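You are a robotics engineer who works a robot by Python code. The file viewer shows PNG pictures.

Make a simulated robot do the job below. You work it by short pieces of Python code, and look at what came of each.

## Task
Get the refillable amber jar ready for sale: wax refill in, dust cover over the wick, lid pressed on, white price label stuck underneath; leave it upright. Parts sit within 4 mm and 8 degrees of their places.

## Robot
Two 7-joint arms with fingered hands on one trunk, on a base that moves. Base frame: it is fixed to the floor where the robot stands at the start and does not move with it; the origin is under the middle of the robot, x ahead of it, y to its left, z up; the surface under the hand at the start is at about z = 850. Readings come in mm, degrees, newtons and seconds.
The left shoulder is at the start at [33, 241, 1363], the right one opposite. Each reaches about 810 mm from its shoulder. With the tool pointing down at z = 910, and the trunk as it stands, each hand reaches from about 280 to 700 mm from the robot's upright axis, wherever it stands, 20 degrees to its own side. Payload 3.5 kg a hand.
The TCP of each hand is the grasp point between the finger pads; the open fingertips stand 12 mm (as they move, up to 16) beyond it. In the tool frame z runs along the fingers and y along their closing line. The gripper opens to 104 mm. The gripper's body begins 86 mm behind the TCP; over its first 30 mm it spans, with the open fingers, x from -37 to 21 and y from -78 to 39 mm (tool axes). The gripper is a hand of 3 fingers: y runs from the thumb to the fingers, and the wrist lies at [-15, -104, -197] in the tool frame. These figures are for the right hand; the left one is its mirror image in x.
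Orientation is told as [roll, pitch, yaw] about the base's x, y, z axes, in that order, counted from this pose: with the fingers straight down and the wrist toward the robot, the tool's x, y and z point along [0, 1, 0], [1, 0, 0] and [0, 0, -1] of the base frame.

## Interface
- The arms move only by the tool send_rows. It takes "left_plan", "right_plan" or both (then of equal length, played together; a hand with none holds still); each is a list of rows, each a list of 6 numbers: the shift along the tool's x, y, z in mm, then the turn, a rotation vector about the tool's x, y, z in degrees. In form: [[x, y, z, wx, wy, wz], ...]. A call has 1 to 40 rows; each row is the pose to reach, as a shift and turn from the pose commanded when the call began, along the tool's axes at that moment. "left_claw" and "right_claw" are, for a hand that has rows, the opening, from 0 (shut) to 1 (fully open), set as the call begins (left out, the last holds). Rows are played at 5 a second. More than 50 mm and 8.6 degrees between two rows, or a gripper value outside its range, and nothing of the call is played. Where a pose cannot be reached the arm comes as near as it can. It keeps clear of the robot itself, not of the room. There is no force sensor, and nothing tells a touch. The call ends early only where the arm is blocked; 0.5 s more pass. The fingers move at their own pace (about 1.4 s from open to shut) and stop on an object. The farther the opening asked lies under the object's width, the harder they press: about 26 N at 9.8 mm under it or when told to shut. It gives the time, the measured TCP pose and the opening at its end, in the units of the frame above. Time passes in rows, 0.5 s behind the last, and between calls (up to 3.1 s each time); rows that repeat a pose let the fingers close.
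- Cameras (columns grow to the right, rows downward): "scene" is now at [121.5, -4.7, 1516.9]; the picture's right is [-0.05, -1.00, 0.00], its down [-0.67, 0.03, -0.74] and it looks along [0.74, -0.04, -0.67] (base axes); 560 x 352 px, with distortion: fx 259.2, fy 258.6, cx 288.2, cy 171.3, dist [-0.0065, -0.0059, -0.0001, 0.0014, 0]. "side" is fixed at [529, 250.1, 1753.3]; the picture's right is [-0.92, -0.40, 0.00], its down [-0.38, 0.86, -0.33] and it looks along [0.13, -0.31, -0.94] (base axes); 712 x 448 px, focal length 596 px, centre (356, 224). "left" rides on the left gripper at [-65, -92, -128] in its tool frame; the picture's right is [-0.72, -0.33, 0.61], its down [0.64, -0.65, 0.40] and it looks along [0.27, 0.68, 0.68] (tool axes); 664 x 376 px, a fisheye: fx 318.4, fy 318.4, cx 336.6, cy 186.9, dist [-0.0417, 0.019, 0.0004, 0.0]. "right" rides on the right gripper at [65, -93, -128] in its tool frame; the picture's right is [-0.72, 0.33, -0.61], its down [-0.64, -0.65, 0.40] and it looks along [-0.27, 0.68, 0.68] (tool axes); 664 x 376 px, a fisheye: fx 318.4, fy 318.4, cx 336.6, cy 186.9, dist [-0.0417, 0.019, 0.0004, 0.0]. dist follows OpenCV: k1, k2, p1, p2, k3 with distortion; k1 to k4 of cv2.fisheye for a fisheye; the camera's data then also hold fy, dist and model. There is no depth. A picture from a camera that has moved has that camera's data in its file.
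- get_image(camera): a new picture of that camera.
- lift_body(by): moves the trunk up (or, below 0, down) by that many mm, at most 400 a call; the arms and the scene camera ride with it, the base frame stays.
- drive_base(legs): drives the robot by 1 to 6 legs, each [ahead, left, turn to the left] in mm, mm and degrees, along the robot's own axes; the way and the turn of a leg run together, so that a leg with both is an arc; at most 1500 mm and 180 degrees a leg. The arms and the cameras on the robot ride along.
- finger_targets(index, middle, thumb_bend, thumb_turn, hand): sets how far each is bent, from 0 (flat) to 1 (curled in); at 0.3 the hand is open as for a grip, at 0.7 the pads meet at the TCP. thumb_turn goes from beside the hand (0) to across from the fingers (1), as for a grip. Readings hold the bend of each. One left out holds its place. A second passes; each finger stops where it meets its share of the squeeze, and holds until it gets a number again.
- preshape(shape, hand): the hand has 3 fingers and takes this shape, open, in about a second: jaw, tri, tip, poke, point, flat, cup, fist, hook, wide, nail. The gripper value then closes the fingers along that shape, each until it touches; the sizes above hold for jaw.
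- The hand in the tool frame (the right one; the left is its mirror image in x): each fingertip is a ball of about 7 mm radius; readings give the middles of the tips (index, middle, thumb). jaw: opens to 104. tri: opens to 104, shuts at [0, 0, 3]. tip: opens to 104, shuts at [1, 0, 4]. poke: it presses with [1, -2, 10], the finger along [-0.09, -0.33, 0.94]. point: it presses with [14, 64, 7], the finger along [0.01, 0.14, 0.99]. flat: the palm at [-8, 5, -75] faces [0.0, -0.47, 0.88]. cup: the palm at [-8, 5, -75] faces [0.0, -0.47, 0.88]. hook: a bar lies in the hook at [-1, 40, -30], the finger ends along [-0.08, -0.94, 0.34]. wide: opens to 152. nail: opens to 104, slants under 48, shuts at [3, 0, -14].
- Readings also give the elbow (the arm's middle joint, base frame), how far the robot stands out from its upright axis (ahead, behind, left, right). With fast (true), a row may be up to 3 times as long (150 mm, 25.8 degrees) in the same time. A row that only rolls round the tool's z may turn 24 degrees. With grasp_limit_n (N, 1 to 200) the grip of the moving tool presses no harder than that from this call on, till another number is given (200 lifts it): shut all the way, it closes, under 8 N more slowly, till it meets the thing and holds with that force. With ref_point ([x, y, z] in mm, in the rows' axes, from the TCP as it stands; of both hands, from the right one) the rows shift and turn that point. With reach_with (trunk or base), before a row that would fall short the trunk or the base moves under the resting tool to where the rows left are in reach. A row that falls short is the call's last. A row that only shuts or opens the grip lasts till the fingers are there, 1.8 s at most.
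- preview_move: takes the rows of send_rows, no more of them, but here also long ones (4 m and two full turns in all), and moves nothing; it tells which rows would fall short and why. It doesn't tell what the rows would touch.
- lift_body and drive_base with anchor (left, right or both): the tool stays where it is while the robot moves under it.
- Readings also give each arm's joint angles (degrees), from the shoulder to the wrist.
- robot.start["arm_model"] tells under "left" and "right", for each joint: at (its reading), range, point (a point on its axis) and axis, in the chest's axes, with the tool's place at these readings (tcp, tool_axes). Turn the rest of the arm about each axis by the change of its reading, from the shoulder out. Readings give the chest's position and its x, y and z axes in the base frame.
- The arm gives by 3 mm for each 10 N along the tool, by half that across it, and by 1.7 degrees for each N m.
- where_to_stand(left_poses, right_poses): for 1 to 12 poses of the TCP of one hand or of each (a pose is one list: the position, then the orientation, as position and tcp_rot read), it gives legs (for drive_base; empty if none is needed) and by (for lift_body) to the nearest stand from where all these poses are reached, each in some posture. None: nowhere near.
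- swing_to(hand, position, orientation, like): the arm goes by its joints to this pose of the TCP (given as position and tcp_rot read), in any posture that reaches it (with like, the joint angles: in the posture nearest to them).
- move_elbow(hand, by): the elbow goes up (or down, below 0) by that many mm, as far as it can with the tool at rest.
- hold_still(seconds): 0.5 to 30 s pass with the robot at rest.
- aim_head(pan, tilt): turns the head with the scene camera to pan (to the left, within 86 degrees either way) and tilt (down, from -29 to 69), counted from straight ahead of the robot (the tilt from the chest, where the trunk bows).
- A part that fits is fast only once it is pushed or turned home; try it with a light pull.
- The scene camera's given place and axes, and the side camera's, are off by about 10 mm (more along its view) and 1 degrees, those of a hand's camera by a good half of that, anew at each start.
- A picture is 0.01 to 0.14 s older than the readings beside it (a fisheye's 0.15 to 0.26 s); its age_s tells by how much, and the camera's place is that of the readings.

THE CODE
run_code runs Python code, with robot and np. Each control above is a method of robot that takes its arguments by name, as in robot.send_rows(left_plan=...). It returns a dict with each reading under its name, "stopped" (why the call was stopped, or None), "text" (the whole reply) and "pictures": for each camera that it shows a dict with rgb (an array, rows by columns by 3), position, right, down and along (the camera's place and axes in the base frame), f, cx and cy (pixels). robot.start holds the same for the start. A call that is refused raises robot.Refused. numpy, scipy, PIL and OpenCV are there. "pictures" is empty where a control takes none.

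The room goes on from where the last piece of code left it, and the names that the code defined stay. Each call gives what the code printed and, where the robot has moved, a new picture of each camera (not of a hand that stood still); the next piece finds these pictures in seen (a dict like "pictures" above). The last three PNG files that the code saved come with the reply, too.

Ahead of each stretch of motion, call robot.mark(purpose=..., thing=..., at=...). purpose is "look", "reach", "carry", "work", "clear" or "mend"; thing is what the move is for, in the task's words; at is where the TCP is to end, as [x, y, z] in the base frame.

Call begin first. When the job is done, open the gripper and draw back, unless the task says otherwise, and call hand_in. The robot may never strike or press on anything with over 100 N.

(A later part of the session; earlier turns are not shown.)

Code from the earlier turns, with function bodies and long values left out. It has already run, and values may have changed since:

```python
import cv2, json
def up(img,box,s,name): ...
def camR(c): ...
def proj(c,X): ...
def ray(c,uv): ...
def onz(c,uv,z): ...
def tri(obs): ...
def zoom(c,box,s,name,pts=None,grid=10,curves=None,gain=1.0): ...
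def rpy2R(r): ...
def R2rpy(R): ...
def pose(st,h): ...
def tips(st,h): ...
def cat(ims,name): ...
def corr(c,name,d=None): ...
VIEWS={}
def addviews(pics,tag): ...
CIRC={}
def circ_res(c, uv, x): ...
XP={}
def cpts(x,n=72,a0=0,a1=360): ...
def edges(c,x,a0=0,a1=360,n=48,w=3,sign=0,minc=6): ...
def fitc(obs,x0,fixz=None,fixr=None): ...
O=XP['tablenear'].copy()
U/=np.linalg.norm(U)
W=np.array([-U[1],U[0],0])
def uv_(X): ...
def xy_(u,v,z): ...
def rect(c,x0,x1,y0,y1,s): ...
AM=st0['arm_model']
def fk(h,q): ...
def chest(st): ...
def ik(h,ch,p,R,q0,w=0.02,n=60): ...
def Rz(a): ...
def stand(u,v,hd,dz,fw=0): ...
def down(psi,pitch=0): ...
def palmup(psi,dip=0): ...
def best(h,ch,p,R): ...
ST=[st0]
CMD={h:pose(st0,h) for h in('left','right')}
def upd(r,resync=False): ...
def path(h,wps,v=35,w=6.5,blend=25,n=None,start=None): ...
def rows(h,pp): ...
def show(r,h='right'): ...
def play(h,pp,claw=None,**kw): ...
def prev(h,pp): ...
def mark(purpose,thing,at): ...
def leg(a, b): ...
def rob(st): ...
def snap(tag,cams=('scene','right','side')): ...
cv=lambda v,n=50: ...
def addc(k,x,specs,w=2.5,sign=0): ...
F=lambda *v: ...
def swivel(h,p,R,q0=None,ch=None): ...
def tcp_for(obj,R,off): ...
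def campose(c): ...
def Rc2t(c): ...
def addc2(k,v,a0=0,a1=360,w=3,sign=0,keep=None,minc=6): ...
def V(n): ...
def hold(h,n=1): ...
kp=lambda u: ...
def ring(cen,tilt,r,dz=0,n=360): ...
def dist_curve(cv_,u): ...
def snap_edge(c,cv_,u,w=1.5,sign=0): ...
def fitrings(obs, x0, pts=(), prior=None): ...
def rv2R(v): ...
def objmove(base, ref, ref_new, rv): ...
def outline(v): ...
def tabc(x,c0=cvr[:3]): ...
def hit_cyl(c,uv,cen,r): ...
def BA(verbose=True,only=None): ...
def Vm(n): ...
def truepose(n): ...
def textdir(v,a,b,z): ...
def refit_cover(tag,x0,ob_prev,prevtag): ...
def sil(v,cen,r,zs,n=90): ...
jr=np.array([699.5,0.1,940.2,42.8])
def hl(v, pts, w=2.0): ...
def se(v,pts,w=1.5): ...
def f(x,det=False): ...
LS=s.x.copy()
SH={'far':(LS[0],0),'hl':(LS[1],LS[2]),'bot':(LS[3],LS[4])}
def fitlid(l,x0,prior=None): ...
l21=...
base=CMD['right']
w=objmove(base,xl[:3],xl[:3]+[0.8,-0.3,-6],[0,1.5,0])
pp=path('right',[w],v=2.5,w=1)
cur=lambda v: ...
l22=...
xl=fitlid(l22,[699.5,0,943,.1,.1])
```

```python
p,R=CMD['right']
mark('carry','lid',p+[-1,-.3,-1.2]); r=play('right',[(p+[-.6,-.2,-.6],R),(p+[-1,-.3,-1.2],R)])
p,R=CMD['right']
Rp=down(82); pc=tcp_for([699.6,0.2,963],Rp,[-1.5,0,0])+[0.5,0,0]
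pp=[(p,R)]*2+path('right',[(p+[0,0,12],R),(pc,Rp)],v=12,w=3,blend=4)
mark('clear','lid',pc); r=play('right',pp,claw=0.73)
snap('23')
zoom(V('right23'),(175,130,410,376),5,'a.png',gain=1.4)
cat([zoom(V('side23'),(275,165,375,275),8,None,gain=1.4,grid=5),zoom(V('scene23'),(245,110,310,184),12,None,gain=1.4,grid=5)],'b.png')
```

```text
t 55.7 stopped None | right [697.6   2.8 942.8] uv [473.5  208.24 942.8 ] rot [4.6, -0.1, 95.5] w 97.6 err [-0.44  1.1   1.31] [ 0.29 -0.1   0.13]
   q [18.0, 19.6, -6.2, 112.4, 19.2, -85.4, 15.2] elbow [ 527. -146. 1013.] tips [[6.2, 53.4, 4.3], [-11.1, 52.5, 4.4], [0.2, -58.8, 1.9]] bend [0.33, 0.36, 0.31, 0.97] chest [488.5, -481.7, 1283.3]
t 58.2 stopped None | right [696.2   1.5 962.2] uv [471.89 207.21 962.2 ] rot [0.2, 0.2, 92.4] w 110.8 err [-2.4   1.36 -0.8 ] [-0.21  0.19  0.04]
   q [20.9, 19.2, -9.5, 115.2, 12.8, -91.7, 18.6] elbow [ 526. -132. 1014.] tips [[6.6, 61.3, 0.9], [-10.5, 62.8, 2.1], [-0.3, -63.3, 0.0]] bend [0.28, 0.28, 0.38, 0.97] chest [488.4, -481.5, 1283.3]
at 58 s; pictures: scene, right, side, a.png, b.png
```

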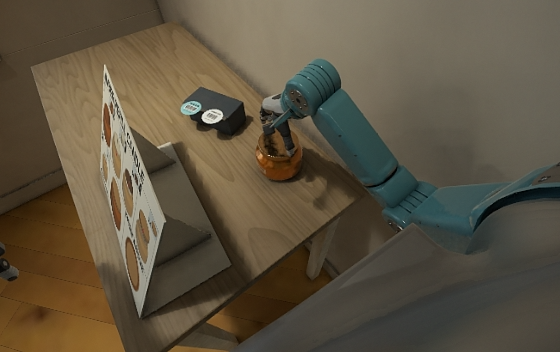

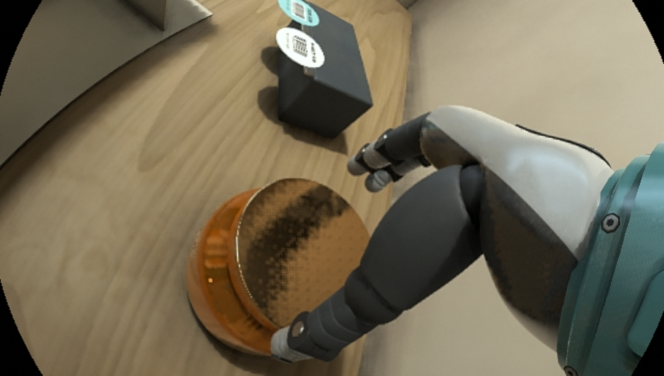

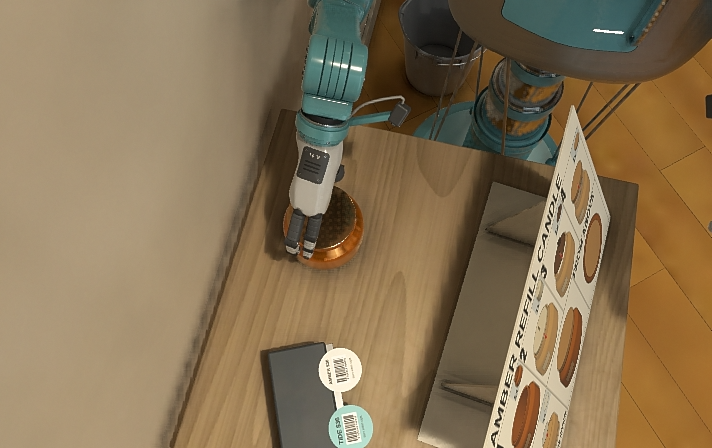

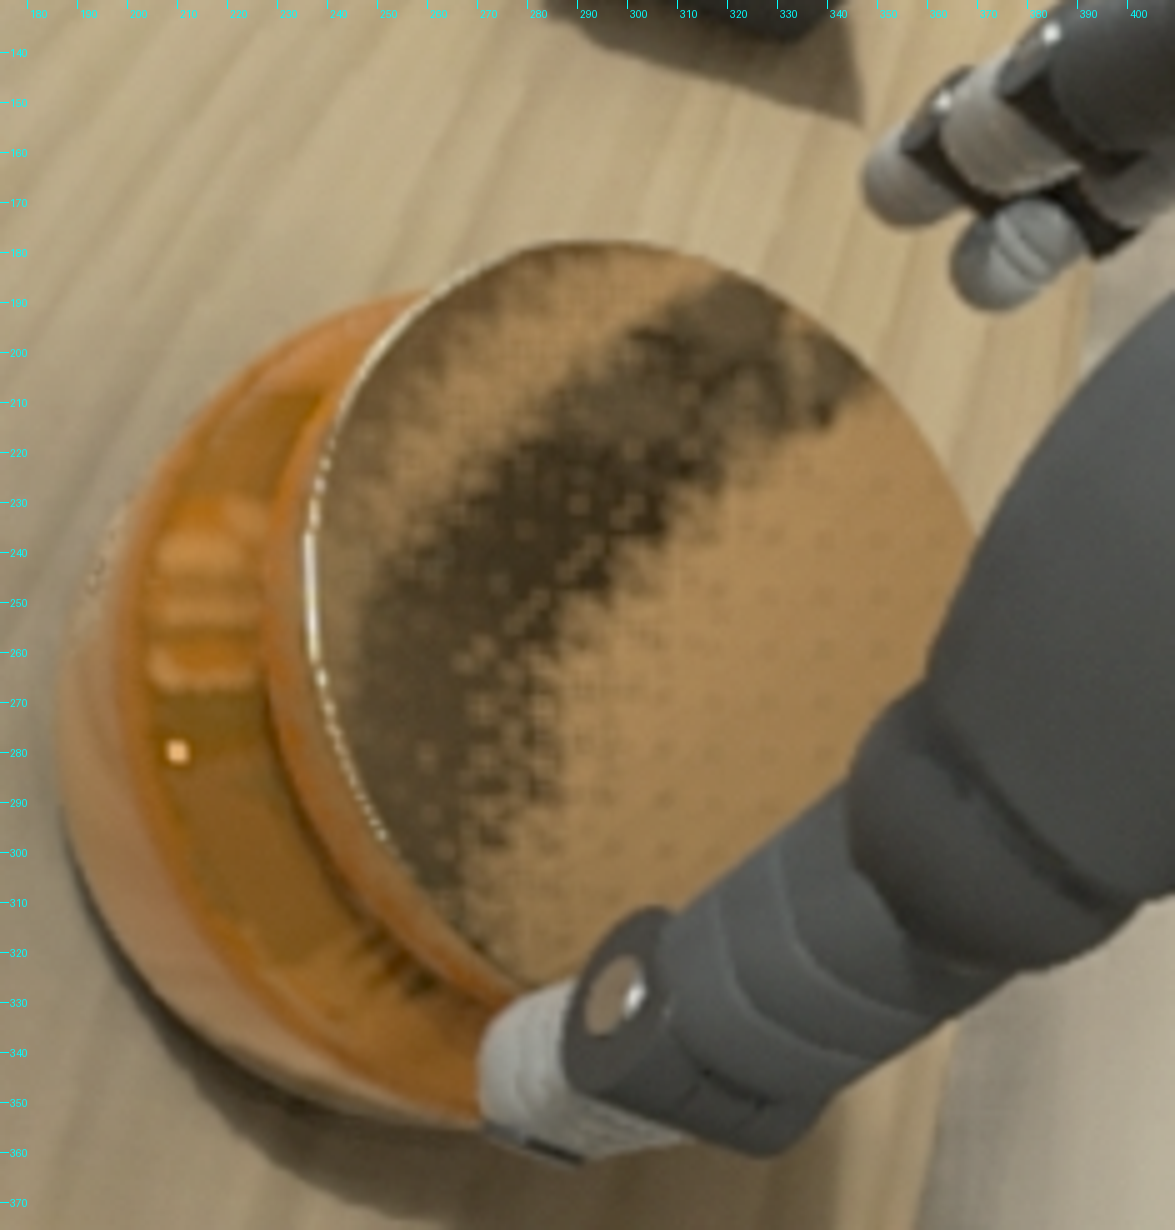

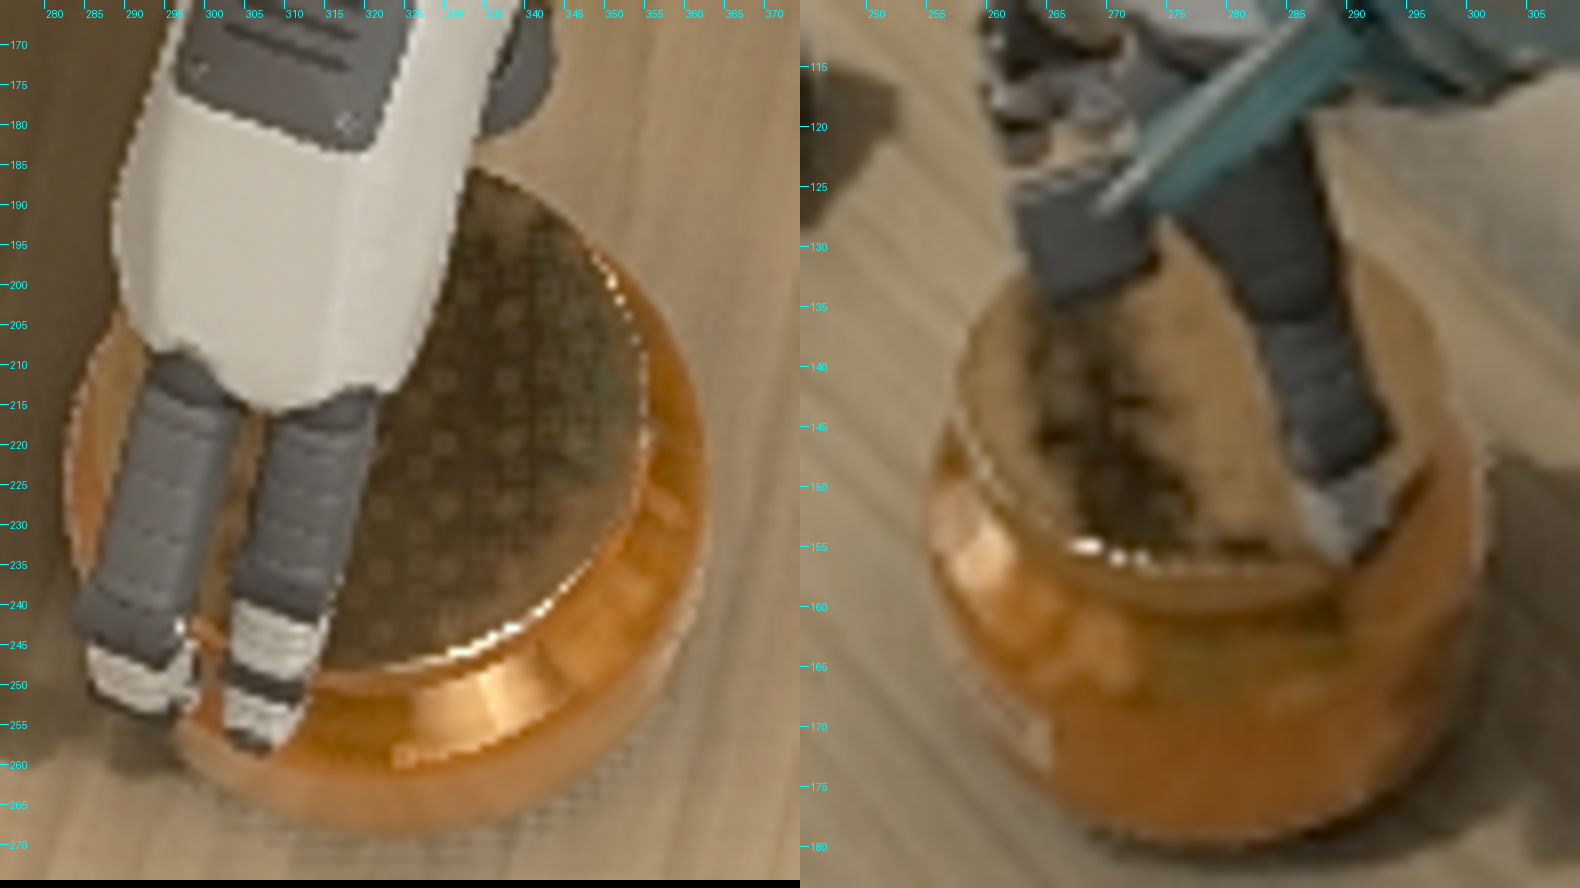

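```python
l23=[('right23','far',se('right23',[(268,183),(280,178.5),(293,177.3),(308,179.6),(322,185),(336,193.5),(348,204),(359,218),(368,234)])),
('right23','hl',hl('right23',[(256,192),(248,201),(242,212),(238,227),(236.6,240),(237,253),(239,266),(242,278),(246.5,289),(251.5,297)])),
('side23','hl',hl('side23',[(320,248.7),(326,247.8),(332,246),(338,243),(342.5,240),(348,234),(352.5,226),(355,217)])),
('scene23','hl',hl('scene23',[(260,148.5),(264,152.7),(268.5,155),(272,156),(277,156.8),(282,156.5)])),
('scene23','far',[(257.6,141),(260,134.5),(292,130),(296,134),(298.6,141)])]
xl23=fitlid(l23,[699.5,0,943,.1,.1])
p,R=CMD['right']; p=p+[1.2,-.6,0]
z0=xl23[2]+12.0   # TCP height at first touch
zs=[962,961,960,959,958,957]+list(np.linspace(z0+1,z0-12,7))+[z0-12]*2
pp=[(np.array([p[0],p[1],z]),R) for z in zs]
mark('work','lid',pp[-1][0]); r=play('right',pp,claw=0.0,grasp_limit_n=26)
```

```text
[700.63   1.22 941.54   0.26  -1.2 ] 0.61 [0.18 0.4  0.7  0.53 0.53]
   right23 0 [-0.3  0.2  0.3  0.1  0.1  0.1  0.1 -0.2 -0.2]
   right23 0.3 [-0.4 -0.1 -0.1  0.6  0.5  0.8  0.6 -0.  -0.6 -1. ]
   side23 0.3 [-1.1  0.1  0.2  0.1 -0.  -1.5 -1.3 -0.5]
   scene23 0.3 [ 0.  -1.8  0.3  0.1 -0.1 -1.1]
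   scene23 0 [-0.3 -0.6 -0.2  0.1 -0. ]
t 61.6 stopped None | right [699.4   3.  954.6] uv [475.31 208.11 954.6 ] rot [0.4, -1.2, 92.4] w 56.1 err [-0.4   3.46 13.06] [1.18 0.45 0.05]
   q [19.6, 19.3, -9.2, 114.3, 12.5, -88.5, 18.4] elbow [ 527. -137. 1012.] tips [[5.3, 30.3, 3.6], [-10.3, 32.3, 3.7], [-0.4, -44.6, 1.7]] bend [0.52, 0.51, 0.46, 1.0] chest [487.5, -482.3, 1283.5]
at 62 s; pictures: scene, right, side
```

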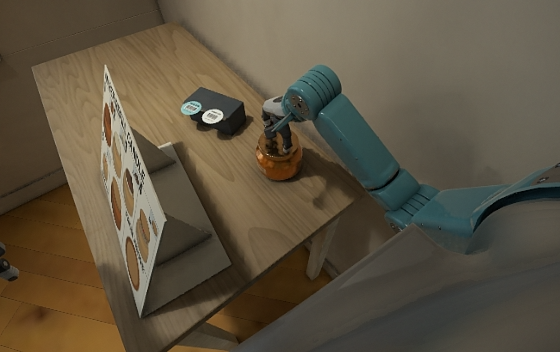

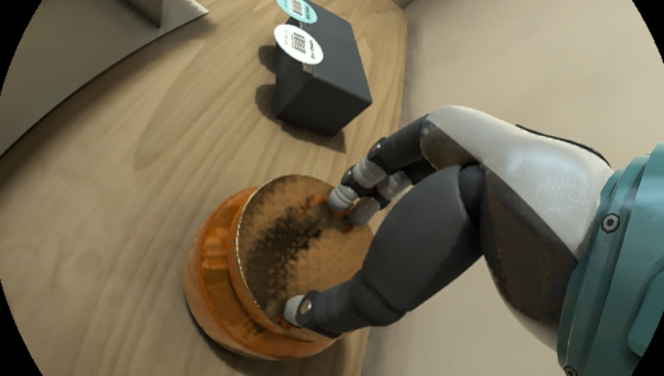

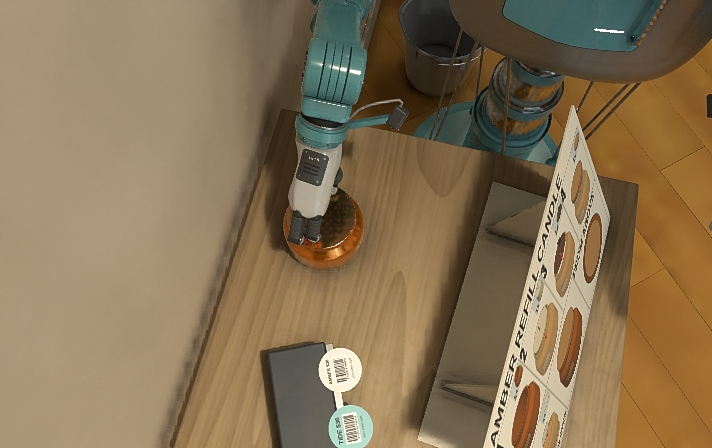

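```python
snap('24')
cur=lambda v:[proj(V(v),ring(xl23[:3],xl23[3:],r_,dz,70)) for r_,dz in((LS[0],0),)]
zoom(V('right24'),(175,130,410,376),5,'a.png',gain=1.4,curves=cur('right24'))
cat([zoom(V('side24'),(275,165,375,275),8,None,gain=1.4,grid=5,curves=cur('side24')),zoom(V('scene24'),(245,110,310,184),12,None,gain=1.4,grid=5,curves=cur('scene24'))],'b.png')
print(outline('side23'),outline('side24'))
```

```text
(array([698.91,   1.33, 868.  ,  59.5 ]), np.float64(0.8672559120831823)) (array([698.79,   0.81, 868.  ,  59.5 ]), np.float64(0.7252504543428573))
at 62 s; pictures: a.png, b.png
```

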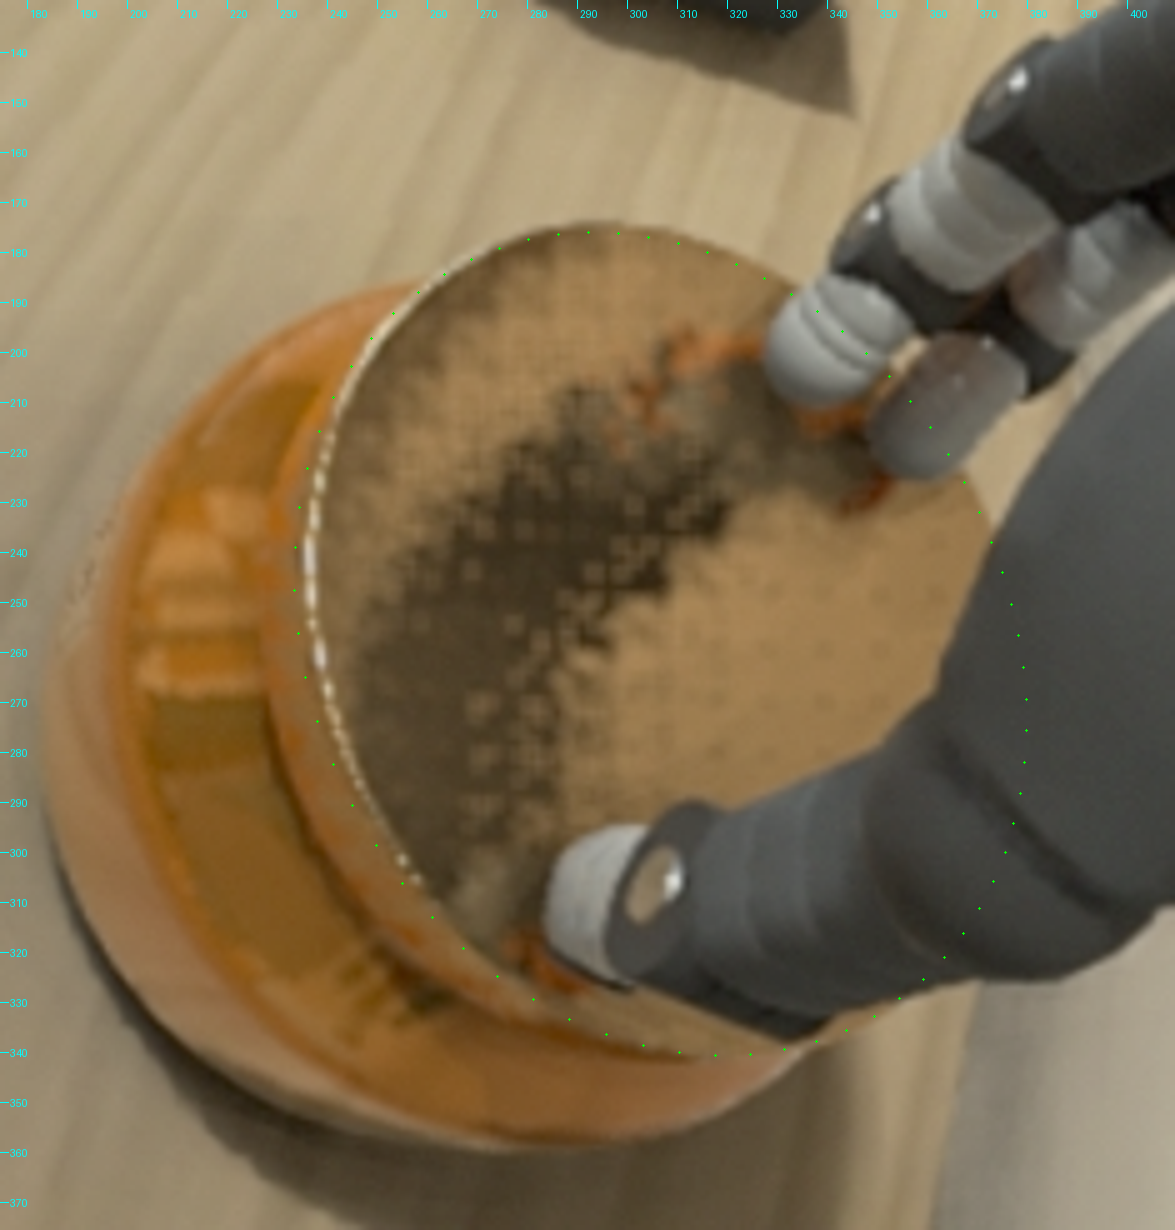

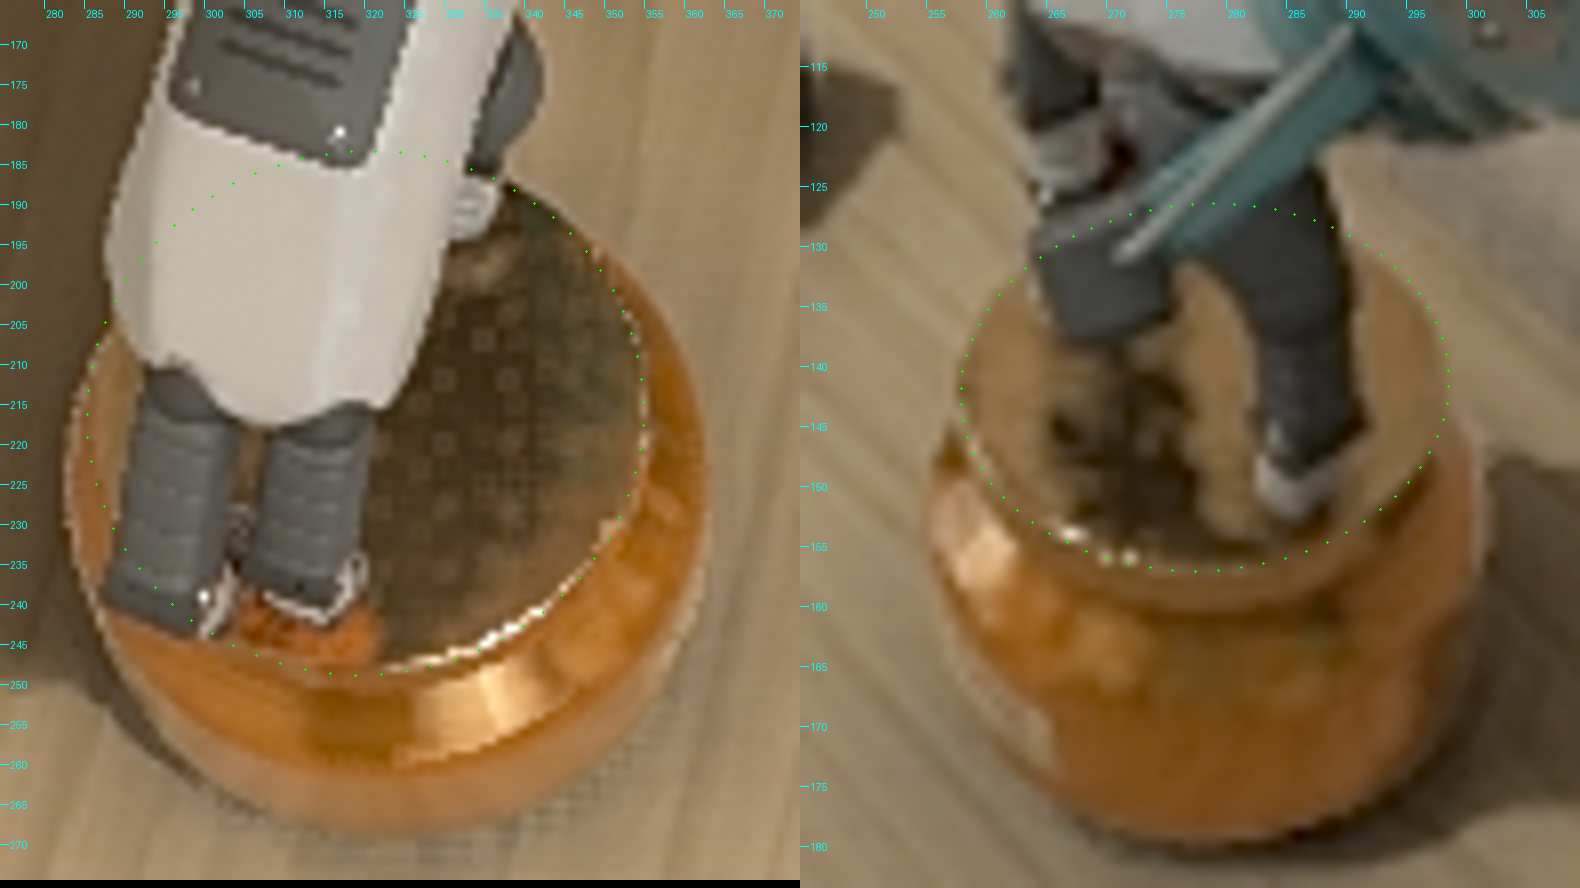

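```python
p,R=CMD['right']
pu=np.array([p[0],p[1]+1.0,960]); pd=np.array([p[0],p[1]+1.0,940.5])
mark('work','lid',pd)
r=play('right',[(p+[0,0,6],R),(p+[0,.5,13],R),(pu,R),(pu,R),(pu,R)],claw=0.72)
if r['right_grip_width']>105:
    r=play('right',path('right',[(pd,R)],v=10))
    r=play('right',hold('right',1),claw=0.5,grasp_limit_n=2)
    snap('25')
    r=play('right',[(pd+[0,0,z],R) for z in(1.5,3,4.5)])
    snap('26')
    cat([zoom(V('right25'),(180,140,400,370),4,None,gain=1.4),zoom(V('right26'),(180,140,400,370),4,None,gain=1.4)],'a.png')
    cat([zoom(V('scene25'),(245,110,310,184),12,None,gain=1.4,grid=5),zoom(V('scene26'),(245,110,310,184),12,None,gain=1.4,grid=5)],'b.png')
```

```text
t 63.0 stopped None | right [699.3   2.5 958.9] uv [475.12 207.64 958.9 ] rot [0.2, 0.1, 92.4] w 111.4 err [-0.5   1.96 -1.1 ] [-0.11  0.2   0.04]
   q [20.6, 19.3, -9.3, 114.7, 13.0, -91.0, 18.4] elbow [ 526. -134. 1017.] tips [[5.3, 60.6, 0.5], [-10.3, 62.1, 2.2], [0.3, -62.5, 0.0]] bend [0.3, 0.29, 0.38, 0.97] chest [487.5, -481.2, 1283.3]
t 64.1 stopped None | right [699.    1.7 940.2] uv [474.68 206.9  940.2 ] rot [0.2, 0.1, 92.5] w 111.5 err [-0.8   1.16 -0.3 ] [-0.11  0.2   0.14]
   q [18.6, 19.1, -9.7, 113.3, 12.1, -87.6, 18.4] elbow [ 526. -141. 1014.] tips [[5.3, 60.6, 0.5], [-10.3, 62.1, 2.2], [0.3, -62.5, 0.0]] bend [0.3, 0.29, 0.38, 0.97] chest [487.6, -481.2, 1283.3]
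t 65.3 stopped None | right [698.7   2.1 940.4] uv [474.46 207.35 940.4 ] rot [0.2, 0.0, 92.4] w 99.5 err [-1.1   1.56 -0.1 ] [-0.01  0.2   0.04]
   q [18.6, 19.1, -9.7, 113.3, 12.0, -87.5, 18.4] elbow [ 526. -145. 1011.] tips [[5.9, 54.8, 4.1], [-11.4, 54.4, 3.8], [-0.1, -60.1, 2.2]] bend [0.34, 0.34, 0.33, 0.97] chest [487.6, -481.0, 1283.3]
t 66.2 stopped None | right [700.5   1.9 945. ] uv [476.19 206.83 945.  ] rot [0.2, 0.2, 92.4] w 92.4 err [0.7  1.36 0.  ] [-0.21  0.19  0.04]
   q [19.0, 19.2, -9.5, 113.6, 12.4, -88.5, 18.3] elbow [ 525. -142. 1013.] tips [[7.1, 54.5, 3.6], [-11.4, 54.4, 3.8], [-0.5, -59.1, 1.3]] bend [0.34, 0.34, 0.35, 0.97] chest [487.5, -480.9, 1283.3]
at 66 s; pictures: scene, right, side, a.png, b.png
```

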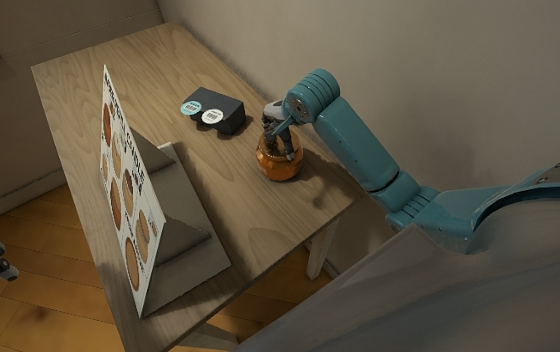

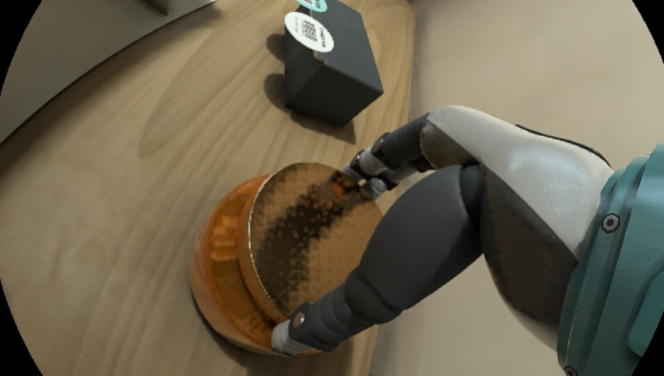

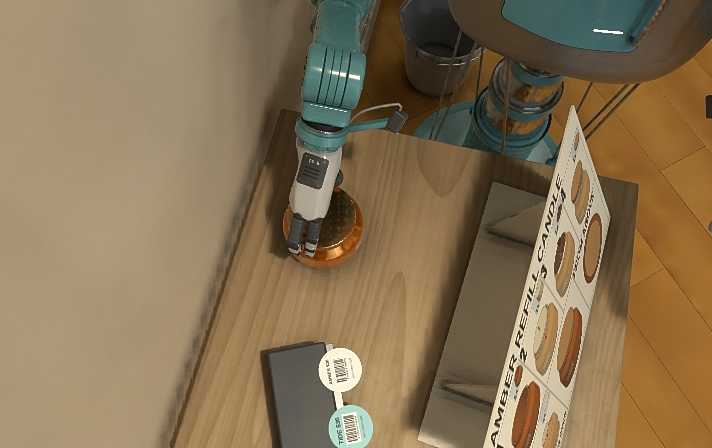

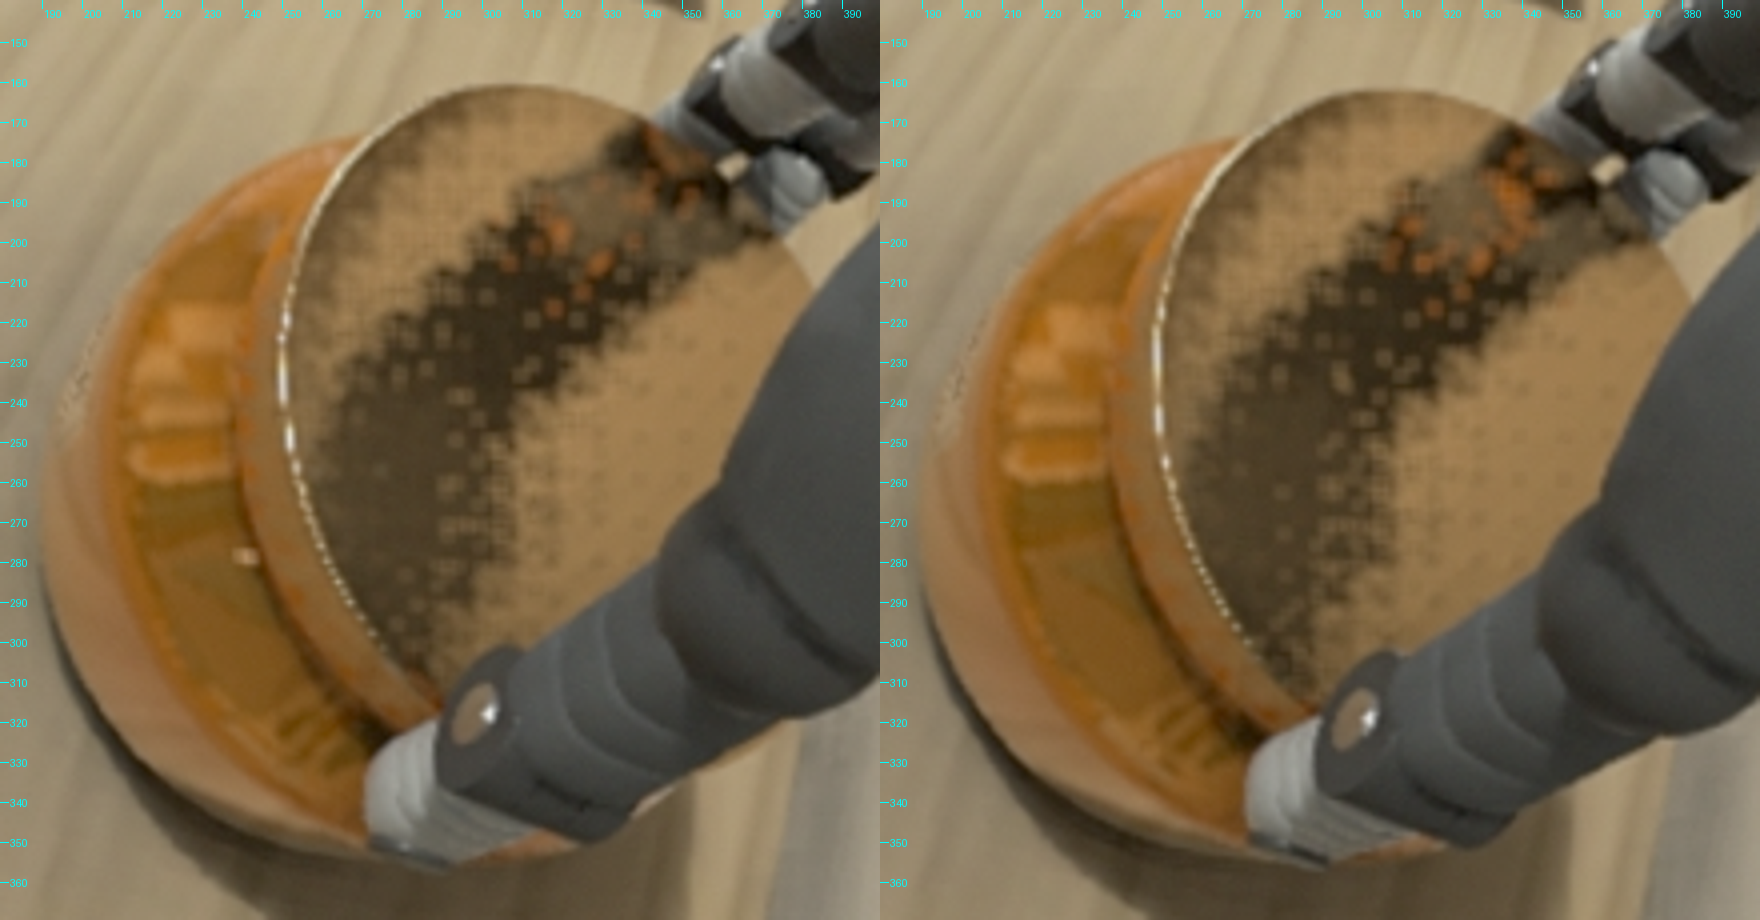

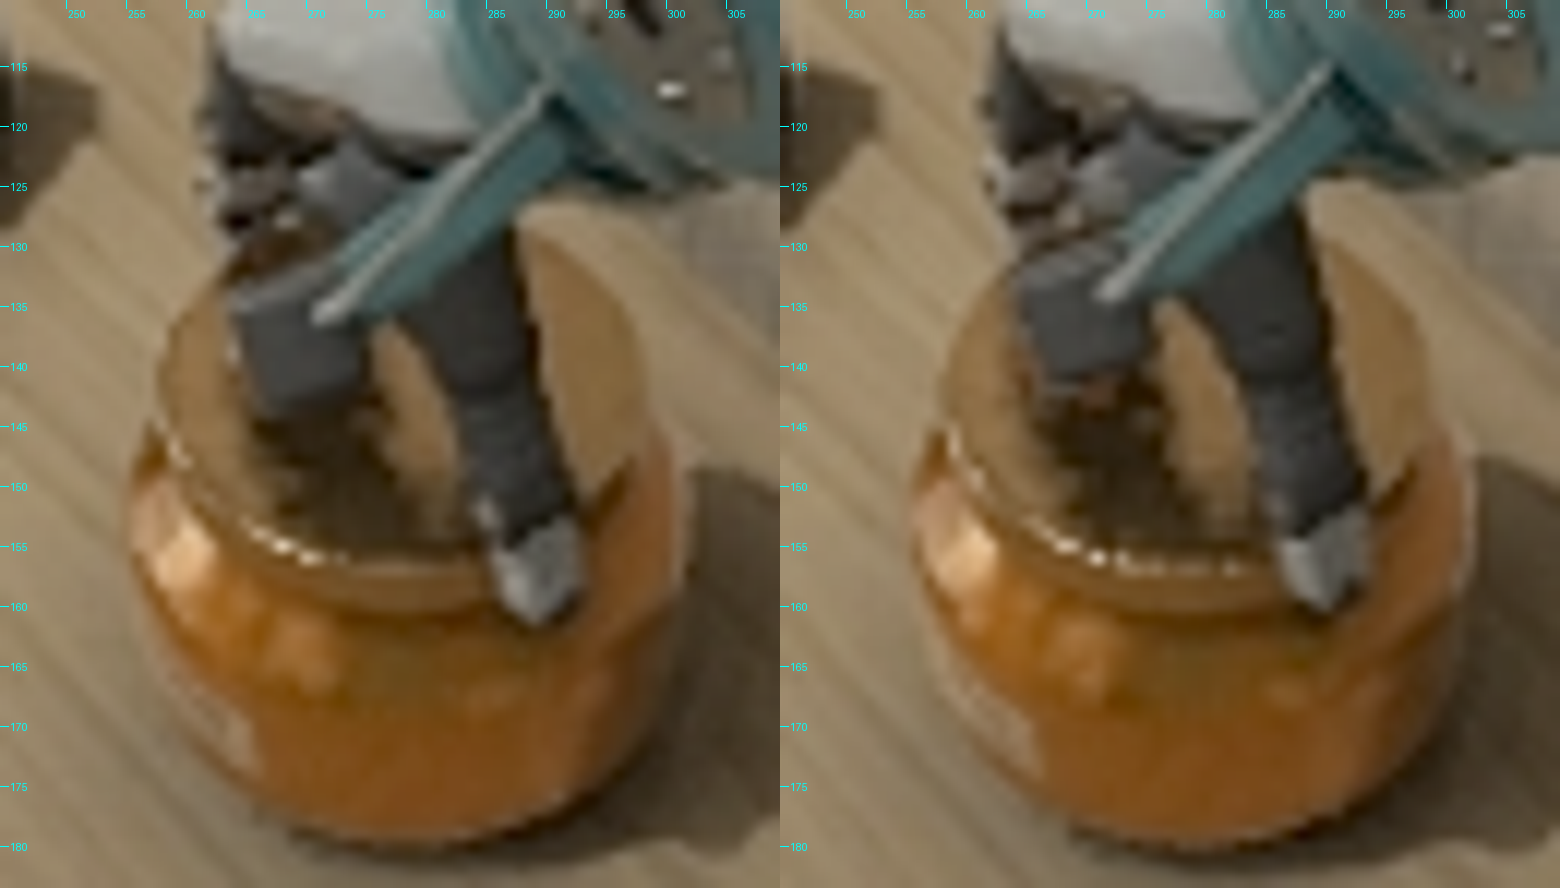

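```python
for t in('25','26'):
    print(t,campose(VIEWS['right'+t][1])[0])
    c=V('right'+t); x=np.array([700.5,1,942,50])
    u=edges(c,x,20,110,n=40,w=5,minc=3); xx,e=fitc([(c,u)],x,fixr=50.07,fixz=942); print(' far edge',xx,e)
    for v,P_ in(('scene',[(260,148.5),(264,152.7),(268.5,155),(272,156),(277,156.8),(281,156.7)]),('side',[(320,248.7),(326,247.8),(332,246),(338,243),(342.5,240)])):
        print(' ',v,hl(v+t,P_).round(1).tolist())
def shift(a,b,box):
    A=cv2.cvtColor(VIEWS[a][1]['rgb'],cv2.COLOR_RGB2GRAY).astype(np.float32); B=cv2.cvtColor(VIEWS[b][1]['rgb'],cv2.COLOR_RGB2GRAY).astype(np.float32)
    mask=np.zeros(A.shape,np.uint8); mask[box[1]:box[3],box[0]:box[2]]=255
    M=np.eye(2,3,dtype=np.float32); cc,M=cv2.findTransformECC(A,B,M,cv2.MOTION_TRANSLATION,(3,100,1e-6),mask,3); return M[:,2],round(cc,3)
print('lid top edge',shift('right25','right26',(275,155,335,176)),'lid left edge',shift('right25','right26',(243,190,262,290)),'jar shoulder',shift('right25','right26',(205,210,236,270)),'dispenser',shift('right25','right26',(280,60,390,130)))
for nm,X in dict(lid=[700,51,942],lidleft=[650,0,942],shoulder=[645,0,915]).items(): print(nm,proj(V('right26'),X)-proj(V('right25'),X))
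print('disp',proj(V('right26'),XP['dispBR'])-proj(V('right25'),XP['dispBR']))
```

```text
25 [700.05   2.94 941.37]
 far edge [700.55   2.94 942.    50.07] 1.8471020140199859
  scene [[258.6, 149.9], [262.8, 154.3], [268.4, 155.2], [271.9, 156.4], [277.0, 157.2], [281.0, 157.6]]
  side [[319.9, 248.3], [326.0, 247.9], [332.0, 246.1], [338.1, 243.3], [342.7, 240.3]]
26 [699.98   2.63 945.38]
 far edge [701.99   5.09 942.    50.07] 3.263137795143386
  scene [[259.9, 148.6], [262.8, 154.3], [268.5, 155.0], [271.9, 156.3], [277.0, 157.2], [281.0, 157.3]]
  side [[320.0, 248.7], [325.8, 247.1], [331.8, 245.4], [338.0, 242.9], [342.4, 239.8]]
lid top edge (array([-0.9 ,  1.07], dtype=float32), 0.994) lid left edge (array([-1.66,  0.73], dtype=float32), 0.851) jar shoulder (array([-0.53,  0.2 ], dtype=float32), 0.985) dispenser (array([-0.48,  0.02], dtype=float32), 0.999)
lid [[-3.68  2.16]]
lidleft [[-2.89  2.94]]
shoulder [[-1.96  2.26]]
disp [[-2.09  1.67]]
at 66 s; pictures: none, as the robot has not moved
```

```python
lb=CIRC['lab']['x']; print(lb,uv_(lb[:3]),XP['dispFR'],XP['dispBR'])
def family(h,p,R,q0,ch=None):
    ch=ch or chest(ST[0]); q,e,J=ik(h,ch,p,R,q0,n=150)
    if e>1: return []
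    rg=np.array(AM[h]['range']); out=[(q,J)]
    for sg in(1,-1):
        qq=q.copy(); last=None
        for i in range(120):
            pp_,RR,P_,A=fk(h,qq); Jm=np.concatenate([np.cross(A,pp_-P_).T,A.T*250]); nv=np.linalg.svd(Jm)[2][-1]
            if last is None: nv*=sg
            elif nv@last<0: nv=-nv
            last=nv; q2=qq+nv*4
            if (q2<rg[:,0]).any() or (q2>rg[:,1]).any(): break
            qq,e,JJ=ik(h,ch,p,R,q2,n=6)
            if JJ[3][2]>ch[0][2]-50: break
            out.append((qq,JJ)) if sg==1 else out.insert(0,(qq,JJ))
    return out
def showfam(p,R,seeds_):
    for s_ in seeds_:
        F_=family('right',p,R,s_)
        print(' seed',s_,len(F_))
        for q,J in F_[::max(1,len(F_)//7)]: print('    ',q.round(0),'elbow',uv_(J[3])[0].round(0),'wrist',uv_(J[5])[0].round(0))
psiL=68; RL=palmup(psiL); aL=RL[:,2]
pL=tcp_for(lb[:3]-aL*20.5,RL,[-2.0,0,3.7]); print('pick',uv_(pL))
showfam(pL,RL,[[63,11,-88,62,9,-64,-89],[40,10,-20,60,100,60,60],[40,10,-20,60,-100,60,-60],[40,10,-20,60,0,-60,160]])
print('lay'); pY=xy_(345,195,880); RY=down(85,50)
showfam(pY,RY,[[-21,1,-20,108,-99,-24,93],[-15,10,-20,100,0,20,0]])
```

```text
[586.07 184.9  925.09  29.26] [[396.54 407.42 925.09]] [621.85 160.71 922.26] [684.46 204.52 922.54]
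pick [[389.33 384.23 925.09]]
 seed [63, 11, -88, 62, 9, -64, -89] 55
     [  31.  -23.    3.   65.  -49.  -45. -146.] elbow [ 319.  -72. 1045.] wrist [ 301.  207. 1030.]
     [  32.  -12.  -15.   65.  -38.  -53. -134.] elbow [ 368.  -65. 1035.] wrist [ 301.  207. 1030.]
     [  37.   -1.  -33.   65.  -27.  -60. -122.] elbow [ 414.  -49. 1040.] wrist [ 301.  207. 1030.]
     [  44.    7.  -52.   65.  -15.  -64. -109.] elbow [ 452.  -27. 1061.] wrist [ 301.  207. 1030.]
     [ 54.  12. -71.  65.  -3. -66. -97.] elbow [ 477.   -2. 1093.] wrist [ 301.  207. 1030.]
     [ 64.  13. -91.  65.   9. -65. -84.] elbow [ 486.   23. 1130.] wrist [ 301.  207. 1030.]
     [  74.   11. -110.   65.   20.  -63.  -72.] elbow [ 480.   44. 1171.] wrist [ 301.  207. 1030.]
     [  84.    6. -130.   65.   31.  -58.  -60.] elbow [ 458.   60. 1209.] wrist [ 301.  207. 1030.]
 seed [40, 10, -20, 60, 100, 60, 60] 20
     [ 31. -22.   2.  65. 132.  46.  35.] elbow [ 323.  -72. 1044.] wrist [ 301.  207. 1030.]
     [ 31. -19.  -4.  65. 135.  48.  39.] elbow [ 337.  -70. 1040.] wrist [ 301.  207. 1030.]
     [ 31. -16.  -9.  65. 138.  51.  42.] elbow [ 351.  -68. 1037.] wrist [ 301.  207. 1030.]
     [ 32. -12. -14.  65. 141.  53.  45.] elbow [ 365.  -66. 1035.] wrist [ 301.  207. 1030.]
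     [ 33.  -9. -19.  65. 144.  55.  49.] elbow [ 378.  -62. 1034.] wrist [ 301.  207. 1030.]
     [ 34.  -6. -24.  65. 148.  57.  52.] elbow [ 392.  -58. 1035.] wrist [ 301.  207. 1030.]
     [ 35.  -3. -30.  65. 151.  59.  56.] elbow [ 405.  -53. 1038.] wrist [ 301.  207. 1030.]
     [ 37.  -1. -35.  65. 154.  60.  59.] elbow [ 418.  -47. 1042.] wrist [ 301.  207. 1030.]
     [ 39.   2. -40.  65. 158.  62.  63.] elbow [ 430.  -41. 1046.] wrist [ 301.  207. 1030.]
     [ 41.   4. -45.  65. 161.  63.  66.] elbow [ 441.  -35. 1052.] wrist [ 301.  207. 1030.]
 seed [40, 10, -20, 60, -100, 60, -60] 0
 seed [40, 10, -20, 60, 0, -60, 160] 0
lay
 seed [-21, 1, -20, 108, -99, -24, 93] 75
     [  72.   14. -146.   99.  -23. -107.  143.] elbow [ 502.   28. 1149.] wrist [341. -24. 927.]
     [  59.   27. -124.   99.  -42.  -96.  126.] elbow [ 556.  -25. 1106.] wrist [341. -24. 927.]
     [ 40.  33. -98.  99. -56. -82. 114.] elbow [ 576.  -92. 1062.] wrist [341. -24. 927.]
     [ 20.  32. -72.  99. -68. -66. 105.] elbow [ 564. -162. 1024.] wrist [341. -24. 927.]
     [  2.  22. -46.  99. -80. -47.  99.] elbow [ 517. -230.  994.] wrist [341. -24. 927.]
     [-10.   6. -25.  99. -96. -26.  97.] elbow [ 437. -280.  983.] wrist [341. -24. 927.]
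     [ -14.   -7.  -12.   99. -122.  -11.  112.] elbow [ 372. -295.  990.] wrist [341. -24. 927.]
     [ -15.  -12.   -7.   99. -152.   -7.  138.] elbow [ 348. -295.  995.] wrist [341. -24. 927.]
 seed [-15, 10, -20, 100, 0, 20, 0] 100
     [  73.   13. -147.   99.  158.  107.  -36.] elbow [ 499.   30. 1151.] wrist [341. -24. 927.]
     [  52.   30. -115.   99.  133.   91.  -59.] elbow [ 567.  -48. 1090.] wrist [341. -24. 927.]
     [ 25.  33. -78.  99. 115.  70. -73.] elbow [ 570. -145. 1033.] wrist [341. -24. 927.]
     [ -0.  20. -43.  99.  98.  44. -82.] elbow [ 507. -240.  991.] wrist [341. -24. 927.]
     [-13.  -3. -16.  99.  71.  16. -77.] elbow [ 394. -292.  986.] wrist [341. -24. 927.]
     [-15. -12.  -7.  99.  30.   7. -43.] elbow [ 348. -295.  995.] wrist [341. -24. 927.]
     [-15. -16.  -4.  99. -11.   7.  -6.] elbow [ 329. -293. 1000.] wrist [341. -24. 927.]
     [-15. -22.   2.  99. -52.  10.  31.] elbow [ 303. -289. 1009.] wrist [341. -24. 927.]
at 66 s; pictures: none, as the robot has not moved
```

```python
JAR=[np.array([699.7,-0.2])]
dFR=XP['dispFR']; dd=(XP['dispBR']-dFR)*[1,1,0]; dlen=np.linalg.norm(dd); dd/=dlen; de=np.array([-dd[1],dd[0],0])
cTR=xy_(190.5,55,1116); cTL=xy_(230,462,1116); cBR=xy_(42,68,850)
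ce1=(cTL-cTR); cL1=np.linalg.norm(ce1); ce1/=cL1; ce2=cBR-cTR; ce2-=ce1*(ce2@ce1); cL2=np.linalg.norm(ce2); ce2/=cL2; ce3=np.cross(ce1,ce2)
def sdbox(P_,o,ax,lo,hi):
    l=(P_-o)@np.array(ax).T; d=np.maximum(np.array(lo)-l,l-np.array(hi)); return np.linalg.norm(np.maximum(d,0),axis=1)+np.minimum(d.max(1),0)
def sdcyl(P_,c,r,z0,z1):
    d=np.stack([np.linalg.norm(P_[:,:2]-c,axis=1)-r,np.maximum(z0-P_[:,2],P_[:,2]-z1)],1); return np.linalg.norm(np.maximum(d,0),axis=1)+np.minimum(d.max(1),0)
def segd(P_,a,b):
    t=np.clip((P_-a)@(b-a)/((b-a)@(b-a)),0,1); return np.linalg.norm(P_-a-t[:,None]*(b-a),axis=1)
def obst(P_):
    t=uv_(P_)
    return {'wall':615-t[:,0],'table':sdbox(P_,O*[1,1,0],[U,W,[0,0,1]],[0,0,815],[607,1500,849.5]),
     'jar':np.minimum(sdcyl(P_,JAR[0],60,850,918),sdcyl(P_,JAR[0],50,850,943)),
     'disp':sdbox(P_,dFR*[1,1,0],[dd,de,[0,0,1]],[-8,0,850],[dlen,160,925]),
     'card':sdbox(P_,cTR,[ce1,ce2,ce3],[0,0,-3],[cL1,cL2,3]),
     'brace':np.minimum(segd(P_,xy_(238,116,852),xy_(150,124,1030)),segd(P_,xy_(262,405,852),xy_(176,413,1030)))-3}
def handpts(op):
    h=op/2+7
    return [((6,h,4),8),((-11,h,4),8),((0,-h,3),9),((10,28+h*.6,-28),10),((-16,28+h*.6,-32),10),((0,-25-h*.6,-28),12),((-3,20,-85),24),((-8,-40,-75),22),((-8,-20,-115),35),((-12,-60,-150),42),((65,-93,-128),26),((30,-100,-150),22)]
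def clear(pp,op=30,q0=None,extra=(),verbose=True):
    q=np.array(q0 if q0 is not None else ST[0]['right_joint angles'],float); ch=chest(ST[0]); worst={}; hp=handpts(op)+list(extra)
    for i,(p,R) in enumerate(pp):
        q,e,J=ik('right',ch,p,R,q)
        P_=[p+R@np.array(a,float) for a,_ in hp]+[J[3]+(J[5]-J[3])*s for s in np.linspace(0,1,7)]; rad=[b for _,b in hp]+[58,45,42,42,42,45,52]
        for k,d in obst(np.array(P_)).items():
            d=d-np.array(rad); j=d.argmin()
            if k not in worst or d[j]<worst[k][0]: worst[k]=(round(float(d[j])),i,int(j))
        if e>1: print('row',i,'ik err',e)
    if verbose: print(worst,q.round(0))
    return worst,q
def jpath(qs,n=40):
    ch=chest(ST[0]); out=[]
    for a,b in zip(qs[:-1],qs[1:]):
        for s in np.linspace(0,1,n)[1:]:
            p,R,_,_=fk('right',np.array(a)*(1-s)+np.array(b)*s); out.append((ch[0]+ch[1]@p,ch[1]@R))
    return out
ch=chest(ST[0]); p,R=CMD['right']
pup=p+[-8,-6,40]
qa,_,_=ik('right',ch,pup,R,ST[0]['right_joint angles'])
ppre=pL-aL*45
qb,e,J=ik('right',ch,ppre+[0,0,6],RL,[40,5,-45,72,-20,-62,-115]); print(qa,qb,e,uv_(J[3]))
jp=jpath([qa,qb],12)
for q_,R_ in jp: print(uv_(q_)[0].round(0),R_[:,2].round(2))
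clear(jp,60)
```

```text
[ 22.5   18.84  -9.82 118.86  12.72 -96.82  19.47] [  34.6     5.75  -45.74   78.16  -21.95  -70.45 -114.31] 0.04115569487546453 [[ 446.11  -63.24 1031.19]]
[465. 211. 970.] [ 0.16  0.02 -0.99]
[463. 221. 958.] [ 0.31  0.06 -0.95]
[462. 232. 947.] [ 0.45  0.14 -0.88]
[459. 244. 939.] [ 0.57  0.23 -0.79]
[455. 257. 933.] [ 0.65  0.35 -0.68]
[449. 271. 930.] [ 0.69  0.48 -0.55]
[440. 286. 929.] [ 0.68  0.61 -0.42]
[428. 301. 929.] [ 0.62  0.73 -0.28]
[413. 316. 930.] [ 0.52  0.84 -0.16]
[394. 330. 931.] [ 0.37  0.93 -0.07]
[372. 342. 931.] [ 0.2   0.98 -0.  ]
{'wall': (6, 3, 12), 'table': (21, 10, 4), 'jar': (-7, 4, 2), 'disp': (41, 8, 1), 'card': (57, 10, 18), 'brace': (75, 10, 18)} [ 58.  17. -84.  78.   2. -75. -86.]
at 66 s; pictures: none, as the robot has not moved
```

```python
WT=np.array([-15,-104,-197.])
def bez(Ps,s):
    Ps=[np.array(x,float) for x in Ps]
    while len(Ps)>1: Ps=[a*(1-s)+b*s for a,b in zip(Ps[:-1],Ps[1:])]
    return Ps[0]
def swingpath(pa,Ra,pb,Rb,qa,qb,mids,n=40,ease=1.0):
    out=[]; Wa=pa+Ra@WT; Wb=pb+Rb@WT; ch=chest(ST[0])
    Qa=ch[1]@fk('right',qa)[1]; Qb=ch[1]@fk('right',qb)[1]
    for s in np.linspace(0,1,n+1)[1:]:
        t=s**ease; Rr=ch[1]@fk('right',np.array(qa)*(1-t)+np.array(qb)*t)[1]
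        Wp=bez([Wa]+list(mids)+[Wb],s); out.append((Wp-Rr@WT,Rr))
    out[-1]=(pb,Rb); return out
def elbows(pp):
    q=np.array(ST[0]['right_joint angles'],float); ch=chest(ST[0]); o=[]
    for p_,R_ in pp: q,e,J=ik('right',ch,p_,R_,q); o.append(uv_(J[3])[0].round(0))
    return np.array(o)
p,R=CMD['right']; pup=p+[-4,0,30]; ppre=pL-aL*42
qa,_,_=ik('right',ch,pup,R,ST[0]['right_joint angles'])
qb,e,J=ik('right',ch,ppre,RL,[36,5,-45,76,-22,-70,-115])
sp=swingpath(pup,R,ppre,RL,qa,qb,[xy_(370,110,1225),xy_(315,150,1170)],ease=1.25)
ppT=path('right',[(p,R),(pup,R)]+sp,v=40,w=8.0,blend=8)
print(len(ppT))
for q_,R_ in ppT: print(uv_(q_)[0].round(0),end=' ')
clear(ppT,108); print(elbows(ppT)[:,0]); prev('right',ppT)
```

```text
25
[474. 206. 958.] [464. 207. 979.] [449. 207. 987.] [439. 209. 991.] [432. 211. 993.] [427. 214. 994.] [423. 218. 994.] [421. 223. 993.] [419. 228. 991.] [418. 234. 989.] [417. 241. 987.] [416. 248. 984.] [414. 255. 981.] [413. 263. 978.] [412. 271. 974.] [410. 279. 971.] [407. 288. 967.] [404. 297. 962.] [400. 305. 957.] [396. 314. 952.] [391. 322. 946.] [386. 330. 940.] [380. 338. 933.] [376. 343. 928.] [374. 345. 925.] {'wall': (20, 11, 12), 'table': (1, 24, 3), 'jar': (6, 0, 2), 'disp': (40, 24, 0), 'card': (49, 19, 18), 'brace': (75, 24, 18)} [ 59.  16. -88.  76.   4. -74. -84.]
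[525. 524. 523. 525. 527. 529. 531. 532. 534. 535. 536. 537. 537. 536. 536. 534. 532. 530. 527. 523. 518. 513. 506. 502. 499.]
25 every row is in reach
right fingertips at the last pose, as now bent (base frame): [[582.0, 122.0, 870.0], [564.0, 126.0, 871.0], [574.0, 121.0, 984.0]]
at 66 s; pictures: scene, side
```

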